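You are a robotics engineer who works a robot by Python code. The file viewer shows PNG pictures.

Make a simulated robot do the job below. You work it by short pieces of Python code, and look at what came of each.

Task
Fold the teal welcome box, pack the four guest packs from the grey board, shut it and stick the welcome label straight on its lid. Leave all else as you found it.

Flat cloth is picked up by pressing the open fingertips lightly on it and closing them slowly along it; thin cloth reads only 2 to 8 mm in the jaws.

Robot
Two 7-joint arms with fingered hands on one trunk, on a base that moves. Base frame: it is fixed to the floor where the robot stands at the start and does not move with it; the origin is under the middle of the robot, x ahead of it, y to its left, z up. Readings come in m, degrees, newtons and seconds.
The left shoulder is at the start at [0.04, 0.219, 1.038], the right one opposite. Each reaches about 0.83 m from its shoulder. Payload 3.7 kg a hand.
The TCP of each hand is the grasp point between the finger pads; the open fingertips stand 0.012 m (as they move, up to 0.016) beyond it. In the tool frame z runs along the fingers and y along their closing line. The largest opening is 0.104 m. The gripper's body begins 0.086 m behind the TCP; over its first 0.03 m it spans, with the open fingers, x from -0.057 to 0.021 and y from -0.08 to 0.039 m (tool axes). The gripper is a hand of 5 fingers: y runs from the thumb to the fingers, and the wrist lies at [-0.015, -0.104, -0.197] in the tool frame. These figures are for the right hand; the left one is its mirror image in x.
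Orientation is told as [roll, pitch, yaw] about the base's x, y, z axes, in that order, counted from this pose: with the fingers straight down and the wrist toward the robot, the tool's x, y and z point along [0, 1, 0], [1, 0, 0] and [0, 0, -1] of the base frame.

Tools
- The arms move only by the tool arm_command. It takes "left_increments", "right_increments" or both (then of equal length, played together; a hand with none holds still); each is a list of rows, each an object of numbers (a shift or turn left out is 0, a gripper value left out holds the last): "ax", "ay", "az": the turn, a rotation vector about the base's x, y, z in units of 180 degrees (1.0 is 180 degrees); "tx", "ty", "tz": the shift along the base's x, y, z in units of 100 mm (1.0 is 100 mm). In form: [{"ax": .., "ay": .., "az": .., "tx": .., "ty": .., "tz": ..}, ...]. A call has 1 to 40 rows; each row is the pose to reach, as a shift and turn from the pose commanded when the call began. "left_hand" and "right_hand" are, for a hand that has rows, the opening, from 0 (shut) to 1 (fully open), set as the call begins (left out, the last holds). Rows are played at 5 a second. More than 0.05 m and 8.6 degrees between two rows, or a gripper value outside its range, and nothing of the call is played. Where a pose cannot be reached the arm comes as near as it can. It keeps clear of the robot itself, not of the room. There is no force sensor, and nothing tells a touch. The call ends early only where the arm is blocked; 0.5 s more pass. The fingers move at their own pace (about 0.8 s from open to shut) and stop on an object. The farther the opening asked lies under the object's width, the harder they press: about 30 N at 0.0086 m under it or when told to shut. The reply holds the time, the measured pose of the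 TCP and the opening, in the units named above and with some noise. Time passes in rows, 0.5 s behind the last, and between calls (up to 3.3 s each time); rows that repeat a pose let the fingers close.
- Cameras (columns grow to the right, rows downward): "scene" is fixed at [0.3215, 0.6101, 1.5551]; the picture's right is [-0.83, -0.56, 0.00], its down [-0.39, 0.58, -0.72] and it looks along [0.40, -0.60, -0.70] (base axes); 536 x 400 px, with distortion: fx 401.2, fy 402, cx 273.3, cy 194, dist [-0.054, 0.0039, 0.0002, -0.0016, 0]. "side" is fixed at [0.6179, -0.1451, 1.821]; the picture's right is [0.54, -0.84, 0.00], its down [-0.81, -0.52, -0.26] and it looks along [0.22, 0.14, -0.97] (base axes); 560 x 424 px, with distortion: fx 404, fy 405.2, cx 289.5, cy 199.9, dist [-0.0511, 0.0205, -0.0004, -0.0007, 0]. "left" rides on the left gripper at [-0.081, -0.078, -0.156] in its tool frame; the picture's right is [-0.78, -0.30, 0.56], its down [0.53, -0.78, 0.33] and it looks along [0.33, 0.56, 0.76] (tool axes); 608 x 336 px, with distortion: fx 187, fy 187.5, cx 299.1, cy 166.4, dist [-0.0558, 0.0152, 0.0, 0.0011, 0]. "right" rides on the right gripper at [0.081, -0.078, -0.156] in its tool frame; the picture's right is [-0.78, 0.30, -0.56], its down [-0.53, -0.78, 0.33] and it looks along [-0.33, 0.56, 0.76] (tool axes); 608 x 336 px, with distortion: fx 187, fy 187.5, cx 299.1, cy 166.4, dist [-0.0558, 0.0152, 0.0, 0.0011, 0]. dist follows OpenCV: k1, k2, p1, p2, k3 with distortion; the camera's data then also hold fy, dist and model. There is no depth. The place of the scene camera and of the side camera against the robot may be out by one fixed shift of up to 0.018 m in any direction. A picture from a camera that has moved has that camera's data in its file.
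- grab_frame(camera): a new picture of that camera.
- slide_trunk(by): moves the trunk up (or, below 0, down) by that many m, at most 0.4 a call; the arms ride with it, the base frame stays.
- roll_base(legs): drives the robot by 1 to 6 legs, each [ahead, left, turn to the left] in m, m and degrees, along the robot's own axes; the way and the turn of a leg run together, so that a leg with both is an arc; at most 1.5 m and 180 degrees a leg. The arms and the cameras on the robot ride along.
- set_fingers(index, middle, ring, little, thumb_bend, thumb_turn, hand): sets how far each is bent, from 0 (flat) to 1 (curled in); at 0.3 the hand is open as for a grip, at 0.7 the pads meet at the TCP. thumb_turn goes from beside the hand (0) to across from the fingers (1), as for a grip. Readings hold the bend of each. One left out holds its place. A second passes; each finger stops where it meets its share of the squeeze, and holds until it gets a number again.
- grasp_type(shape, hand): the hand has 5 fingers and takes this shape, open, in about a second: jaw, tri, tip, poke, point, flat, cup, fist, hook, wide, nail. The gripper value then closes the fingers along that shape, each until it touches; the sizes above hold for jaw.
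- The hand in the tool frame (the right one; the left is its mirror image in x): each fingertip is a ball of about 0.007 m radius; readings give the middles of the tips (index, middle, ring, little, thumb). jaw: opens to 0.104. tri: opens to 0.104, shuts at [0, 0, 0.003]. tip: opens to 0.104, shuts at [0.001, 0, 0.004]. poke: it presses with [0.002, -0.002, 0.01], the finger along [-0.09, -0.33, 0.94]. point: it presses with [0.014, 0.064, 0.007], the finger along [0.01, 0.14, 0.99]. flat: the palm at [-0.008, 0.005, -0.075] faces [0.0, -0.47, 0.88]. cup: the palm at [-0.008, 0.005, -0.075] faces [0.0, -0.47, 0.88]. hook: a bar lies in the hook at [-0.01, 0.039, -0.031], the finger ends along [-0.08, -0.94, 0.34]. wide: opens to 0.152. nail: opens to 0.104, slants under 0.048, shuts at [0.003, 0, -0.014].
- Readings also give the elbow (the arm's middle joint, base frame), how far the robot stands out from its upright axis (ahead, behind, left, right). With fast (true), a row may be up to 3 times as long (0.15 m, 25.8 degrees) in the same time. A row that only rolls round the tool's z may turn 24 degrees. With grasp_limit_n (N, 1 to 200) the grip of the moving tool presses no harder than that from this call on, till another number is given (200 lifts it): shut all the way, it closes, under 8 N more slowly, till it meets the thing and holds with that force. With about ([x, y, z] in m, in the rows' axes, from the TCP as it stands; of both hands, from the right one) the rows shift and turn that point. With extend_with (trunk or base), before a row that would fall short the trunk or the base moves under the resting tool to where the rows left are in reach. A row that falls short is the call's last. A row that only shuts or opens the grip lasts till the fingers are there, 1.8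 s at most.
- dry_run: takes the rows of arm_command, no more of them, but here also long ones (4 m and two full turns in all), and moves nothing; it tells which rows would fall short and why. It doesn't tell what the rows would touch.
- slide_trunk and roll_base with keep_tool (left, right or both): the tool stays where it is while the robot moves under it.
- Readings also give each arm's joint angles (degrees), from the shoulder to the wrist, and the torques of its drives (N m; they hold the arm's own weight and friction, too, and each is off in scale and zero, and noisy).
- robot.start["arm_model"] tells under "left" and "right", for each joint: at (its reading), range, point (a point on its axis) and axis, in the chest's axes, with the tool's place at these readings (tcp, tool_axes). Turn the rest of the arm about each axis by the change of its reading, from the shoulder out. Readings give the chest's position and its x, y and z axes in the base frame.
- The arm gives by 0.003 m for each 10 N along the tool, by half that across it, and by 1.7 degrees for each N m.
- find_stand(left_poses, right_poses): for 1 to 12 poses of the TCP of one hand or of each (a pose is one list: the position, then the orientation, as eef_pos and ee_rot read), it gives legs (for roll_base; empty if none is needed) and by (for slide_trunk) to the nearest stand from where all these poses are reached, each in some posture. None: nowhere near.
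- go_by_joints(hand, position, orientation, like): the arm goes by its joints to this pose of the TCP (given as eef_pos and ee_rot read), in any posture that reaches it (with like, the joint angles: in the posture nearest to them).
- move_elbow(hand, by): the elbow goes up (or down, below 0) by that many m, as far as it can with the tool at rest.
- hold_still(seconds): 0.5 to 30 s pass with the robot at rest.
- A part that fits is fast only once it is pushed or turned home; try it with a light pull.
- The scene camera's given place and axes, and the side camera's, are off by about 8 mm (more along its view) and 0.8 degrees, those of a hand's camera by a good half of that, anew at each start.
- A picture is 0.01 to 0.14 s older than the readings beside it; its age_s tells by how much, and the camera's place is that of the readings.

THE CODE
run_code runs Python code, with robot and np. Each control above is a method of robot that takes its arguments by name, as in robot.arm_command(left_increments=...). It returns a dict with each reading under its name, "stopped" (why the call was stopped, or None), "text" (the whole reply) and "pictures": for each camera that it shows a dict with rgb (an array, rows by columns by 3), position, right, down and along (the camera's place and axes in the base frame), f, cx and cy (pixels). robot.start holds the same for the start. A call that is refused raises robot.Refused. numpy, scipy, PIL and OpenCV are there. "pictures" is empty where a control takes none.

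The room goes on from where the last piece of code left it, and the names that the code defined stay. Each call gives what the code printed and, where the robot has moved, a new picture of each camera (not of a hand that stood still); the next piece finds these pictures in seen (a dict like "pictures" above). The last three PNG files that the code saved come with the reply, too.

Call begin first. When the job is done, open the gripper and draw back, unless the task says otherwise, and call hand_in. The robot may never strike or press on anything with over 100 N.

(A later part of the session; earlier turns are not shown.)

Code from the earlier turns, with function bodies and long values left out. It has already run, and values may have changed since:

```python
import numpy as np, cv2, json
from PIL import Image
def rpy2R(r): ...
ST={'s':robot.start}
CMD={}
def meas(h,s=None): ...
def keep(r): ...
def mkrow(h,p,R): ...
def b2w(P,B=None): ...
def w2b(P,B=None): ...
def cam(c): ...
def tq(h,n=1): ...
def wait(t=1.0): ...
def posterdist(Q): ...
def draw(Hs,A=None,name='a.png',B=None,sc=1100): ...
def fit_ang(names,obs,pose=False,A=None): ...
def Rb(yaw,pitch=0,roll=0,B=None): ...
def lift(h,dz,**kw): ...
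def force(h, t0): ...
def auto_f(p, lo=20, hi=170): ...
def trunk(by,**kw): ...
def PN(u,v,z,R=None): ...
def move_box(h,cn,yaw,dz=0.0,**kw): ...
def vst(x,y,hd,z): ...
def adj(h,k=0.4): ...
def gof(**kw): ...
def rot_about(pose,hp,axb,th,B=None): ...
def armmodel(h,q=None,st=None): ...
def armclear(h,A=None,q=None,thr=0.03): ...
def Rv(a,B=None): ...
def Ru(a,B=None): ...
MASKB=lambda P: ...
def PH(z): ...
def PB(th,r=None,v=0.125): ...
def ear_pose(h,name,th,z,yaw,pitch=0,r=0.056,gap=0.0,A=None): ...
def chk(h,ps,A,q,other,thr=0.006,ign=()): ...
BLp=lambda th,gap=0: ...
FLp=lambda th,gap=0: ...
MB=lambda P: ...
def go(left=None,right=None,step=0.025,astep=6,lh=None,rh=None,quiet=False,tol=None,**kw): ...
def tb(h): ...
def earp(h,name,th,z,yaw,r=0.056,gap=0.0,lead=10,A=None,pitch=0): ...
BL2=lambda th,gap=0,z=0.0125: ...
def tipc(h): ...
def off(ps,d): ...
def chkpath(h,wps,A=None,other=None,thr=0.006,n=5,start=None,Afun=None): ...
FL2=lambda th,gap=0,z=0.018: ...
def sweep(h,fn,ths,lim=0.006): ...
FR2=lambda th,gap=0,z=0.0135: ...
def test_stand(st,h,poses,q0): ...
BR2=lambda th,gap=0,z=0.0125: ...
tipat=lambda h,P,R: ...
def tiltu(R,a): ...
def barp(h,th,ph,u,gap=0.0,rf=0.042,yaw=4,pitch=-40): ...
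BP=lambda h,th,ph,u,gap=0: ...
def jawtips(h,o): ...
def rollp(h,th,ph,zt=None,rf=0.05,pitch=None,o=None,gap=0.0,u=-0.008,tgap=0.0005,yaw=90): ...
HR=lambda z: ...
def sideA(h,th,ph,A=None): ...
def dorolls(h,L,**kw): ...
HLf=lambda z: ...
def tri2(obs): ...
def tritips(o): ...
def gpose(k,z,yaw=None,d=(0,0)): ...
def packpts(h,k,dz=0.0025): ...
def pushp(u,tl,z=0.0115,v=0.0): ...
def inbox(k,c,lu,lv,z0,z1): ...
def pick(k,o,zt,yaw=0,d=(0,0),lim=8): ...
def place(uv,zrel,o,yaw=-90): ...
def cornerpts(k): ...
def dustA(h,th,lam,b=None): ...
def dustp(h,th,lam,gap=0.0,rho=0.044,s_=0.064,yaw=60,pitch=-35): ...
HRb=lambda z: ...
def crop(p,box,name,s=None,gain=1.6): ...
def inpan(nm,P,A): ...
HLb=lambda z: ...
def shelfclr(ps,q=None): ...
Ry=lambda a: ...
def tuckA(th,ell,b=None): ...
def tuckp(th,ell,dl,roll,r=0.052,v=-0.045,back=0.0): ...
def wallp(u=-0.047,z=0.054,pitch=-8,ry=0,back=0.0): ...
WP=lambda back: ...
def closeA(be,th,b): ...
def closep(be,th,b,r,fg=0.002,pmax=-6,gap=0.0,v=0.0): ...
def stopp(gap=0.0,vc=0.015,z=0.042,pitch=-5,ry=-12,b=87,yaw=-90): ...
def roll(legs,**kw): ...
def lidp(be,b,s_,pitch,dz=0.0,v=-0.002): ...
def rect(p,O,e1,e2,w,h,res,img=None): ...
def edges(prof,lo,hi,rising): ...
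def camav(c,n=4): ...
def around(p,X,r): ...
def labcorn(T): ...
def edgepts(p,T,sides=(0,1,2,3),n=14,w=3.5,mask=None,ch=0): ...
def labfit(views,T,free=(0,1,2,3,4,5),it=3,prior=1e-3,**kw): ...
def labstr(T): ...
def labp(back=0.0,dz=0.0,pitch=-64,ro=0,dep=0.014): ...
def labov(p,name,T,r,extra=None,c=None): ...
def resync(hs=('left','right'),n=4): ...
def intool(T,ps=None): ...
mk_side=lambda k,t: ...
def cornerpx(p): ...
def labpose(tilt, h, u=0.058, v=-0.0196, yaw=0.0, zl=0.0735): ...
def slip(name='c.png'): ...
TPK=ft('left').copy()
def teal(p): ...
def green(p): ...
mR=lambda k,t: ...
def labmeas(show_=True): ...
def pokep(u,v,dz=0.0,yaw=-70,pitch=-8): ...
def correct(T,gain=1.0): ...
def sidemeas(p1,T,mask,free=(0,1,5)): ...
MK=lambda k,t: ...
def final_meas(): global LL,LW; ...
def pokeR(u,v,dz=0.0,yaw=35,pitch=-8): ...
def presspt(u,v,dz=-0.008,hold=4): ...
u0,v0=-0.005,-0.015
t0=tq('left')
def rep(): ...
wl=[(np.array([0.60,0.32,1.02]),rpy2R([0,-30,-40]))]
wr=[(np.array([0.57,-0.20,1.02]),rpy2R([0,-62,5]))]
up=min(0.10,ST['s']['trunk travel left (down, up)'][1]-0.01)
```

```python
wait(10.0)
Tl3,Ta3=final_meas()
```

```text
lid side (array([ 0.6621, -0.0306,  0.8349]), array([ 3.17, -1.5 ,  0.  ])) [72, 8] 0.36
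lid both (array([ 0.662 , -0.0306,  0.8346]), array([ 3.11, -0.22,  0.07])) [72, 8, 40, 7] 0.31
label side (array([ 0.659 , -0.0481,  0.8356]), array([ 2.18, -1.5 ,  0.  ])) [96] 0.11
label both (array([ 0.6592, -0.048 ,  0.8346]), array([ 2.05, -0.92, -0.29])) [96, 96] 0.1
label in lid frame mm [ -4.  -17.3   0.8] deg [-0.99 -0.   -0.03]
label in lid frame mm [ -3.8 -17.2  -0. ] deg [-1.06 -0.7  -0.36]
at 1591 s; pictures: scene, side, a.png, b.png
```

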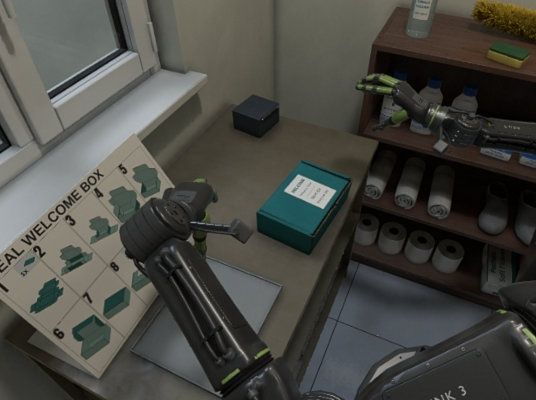

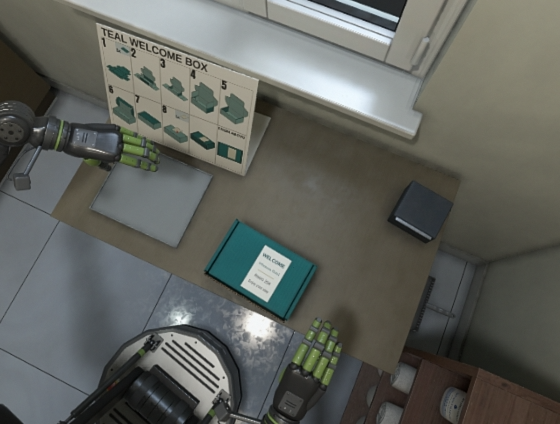

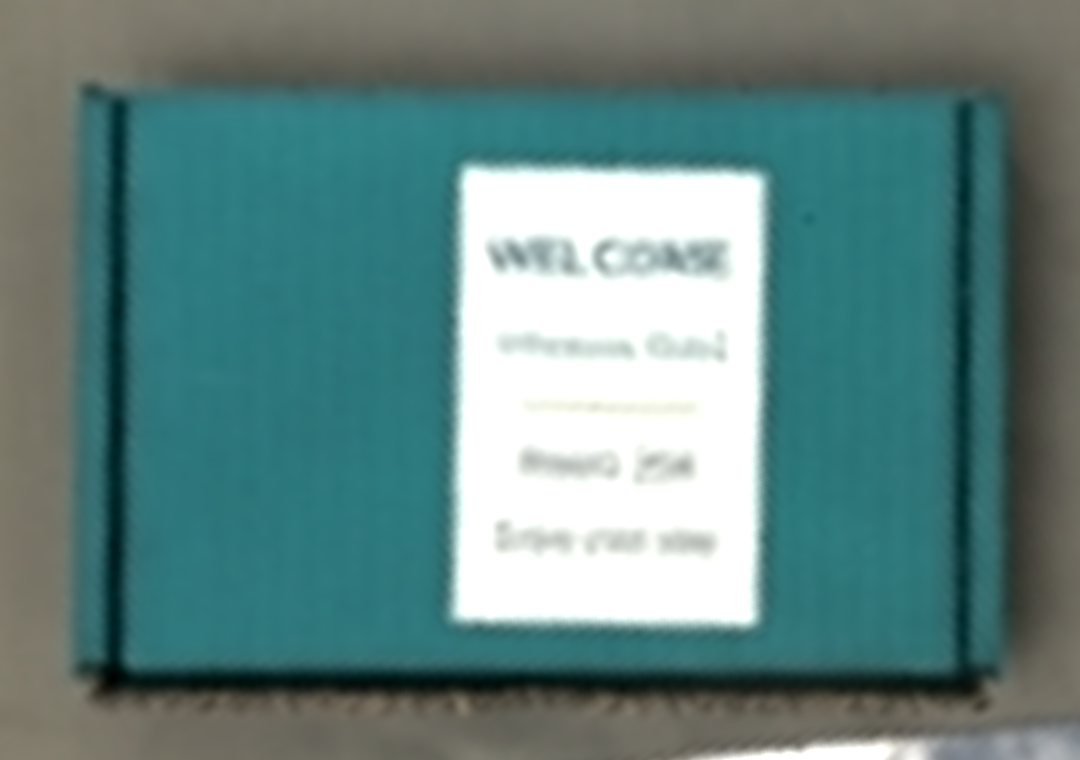

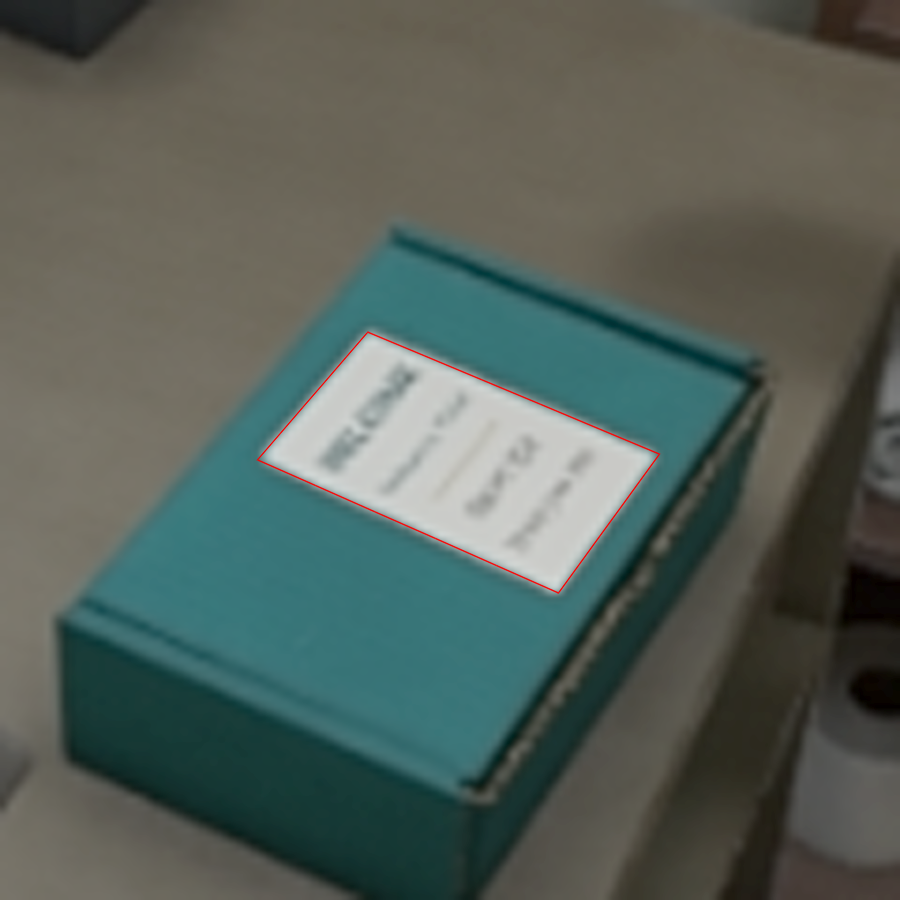

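Request:
hand_in()

```text
Handed in.
```

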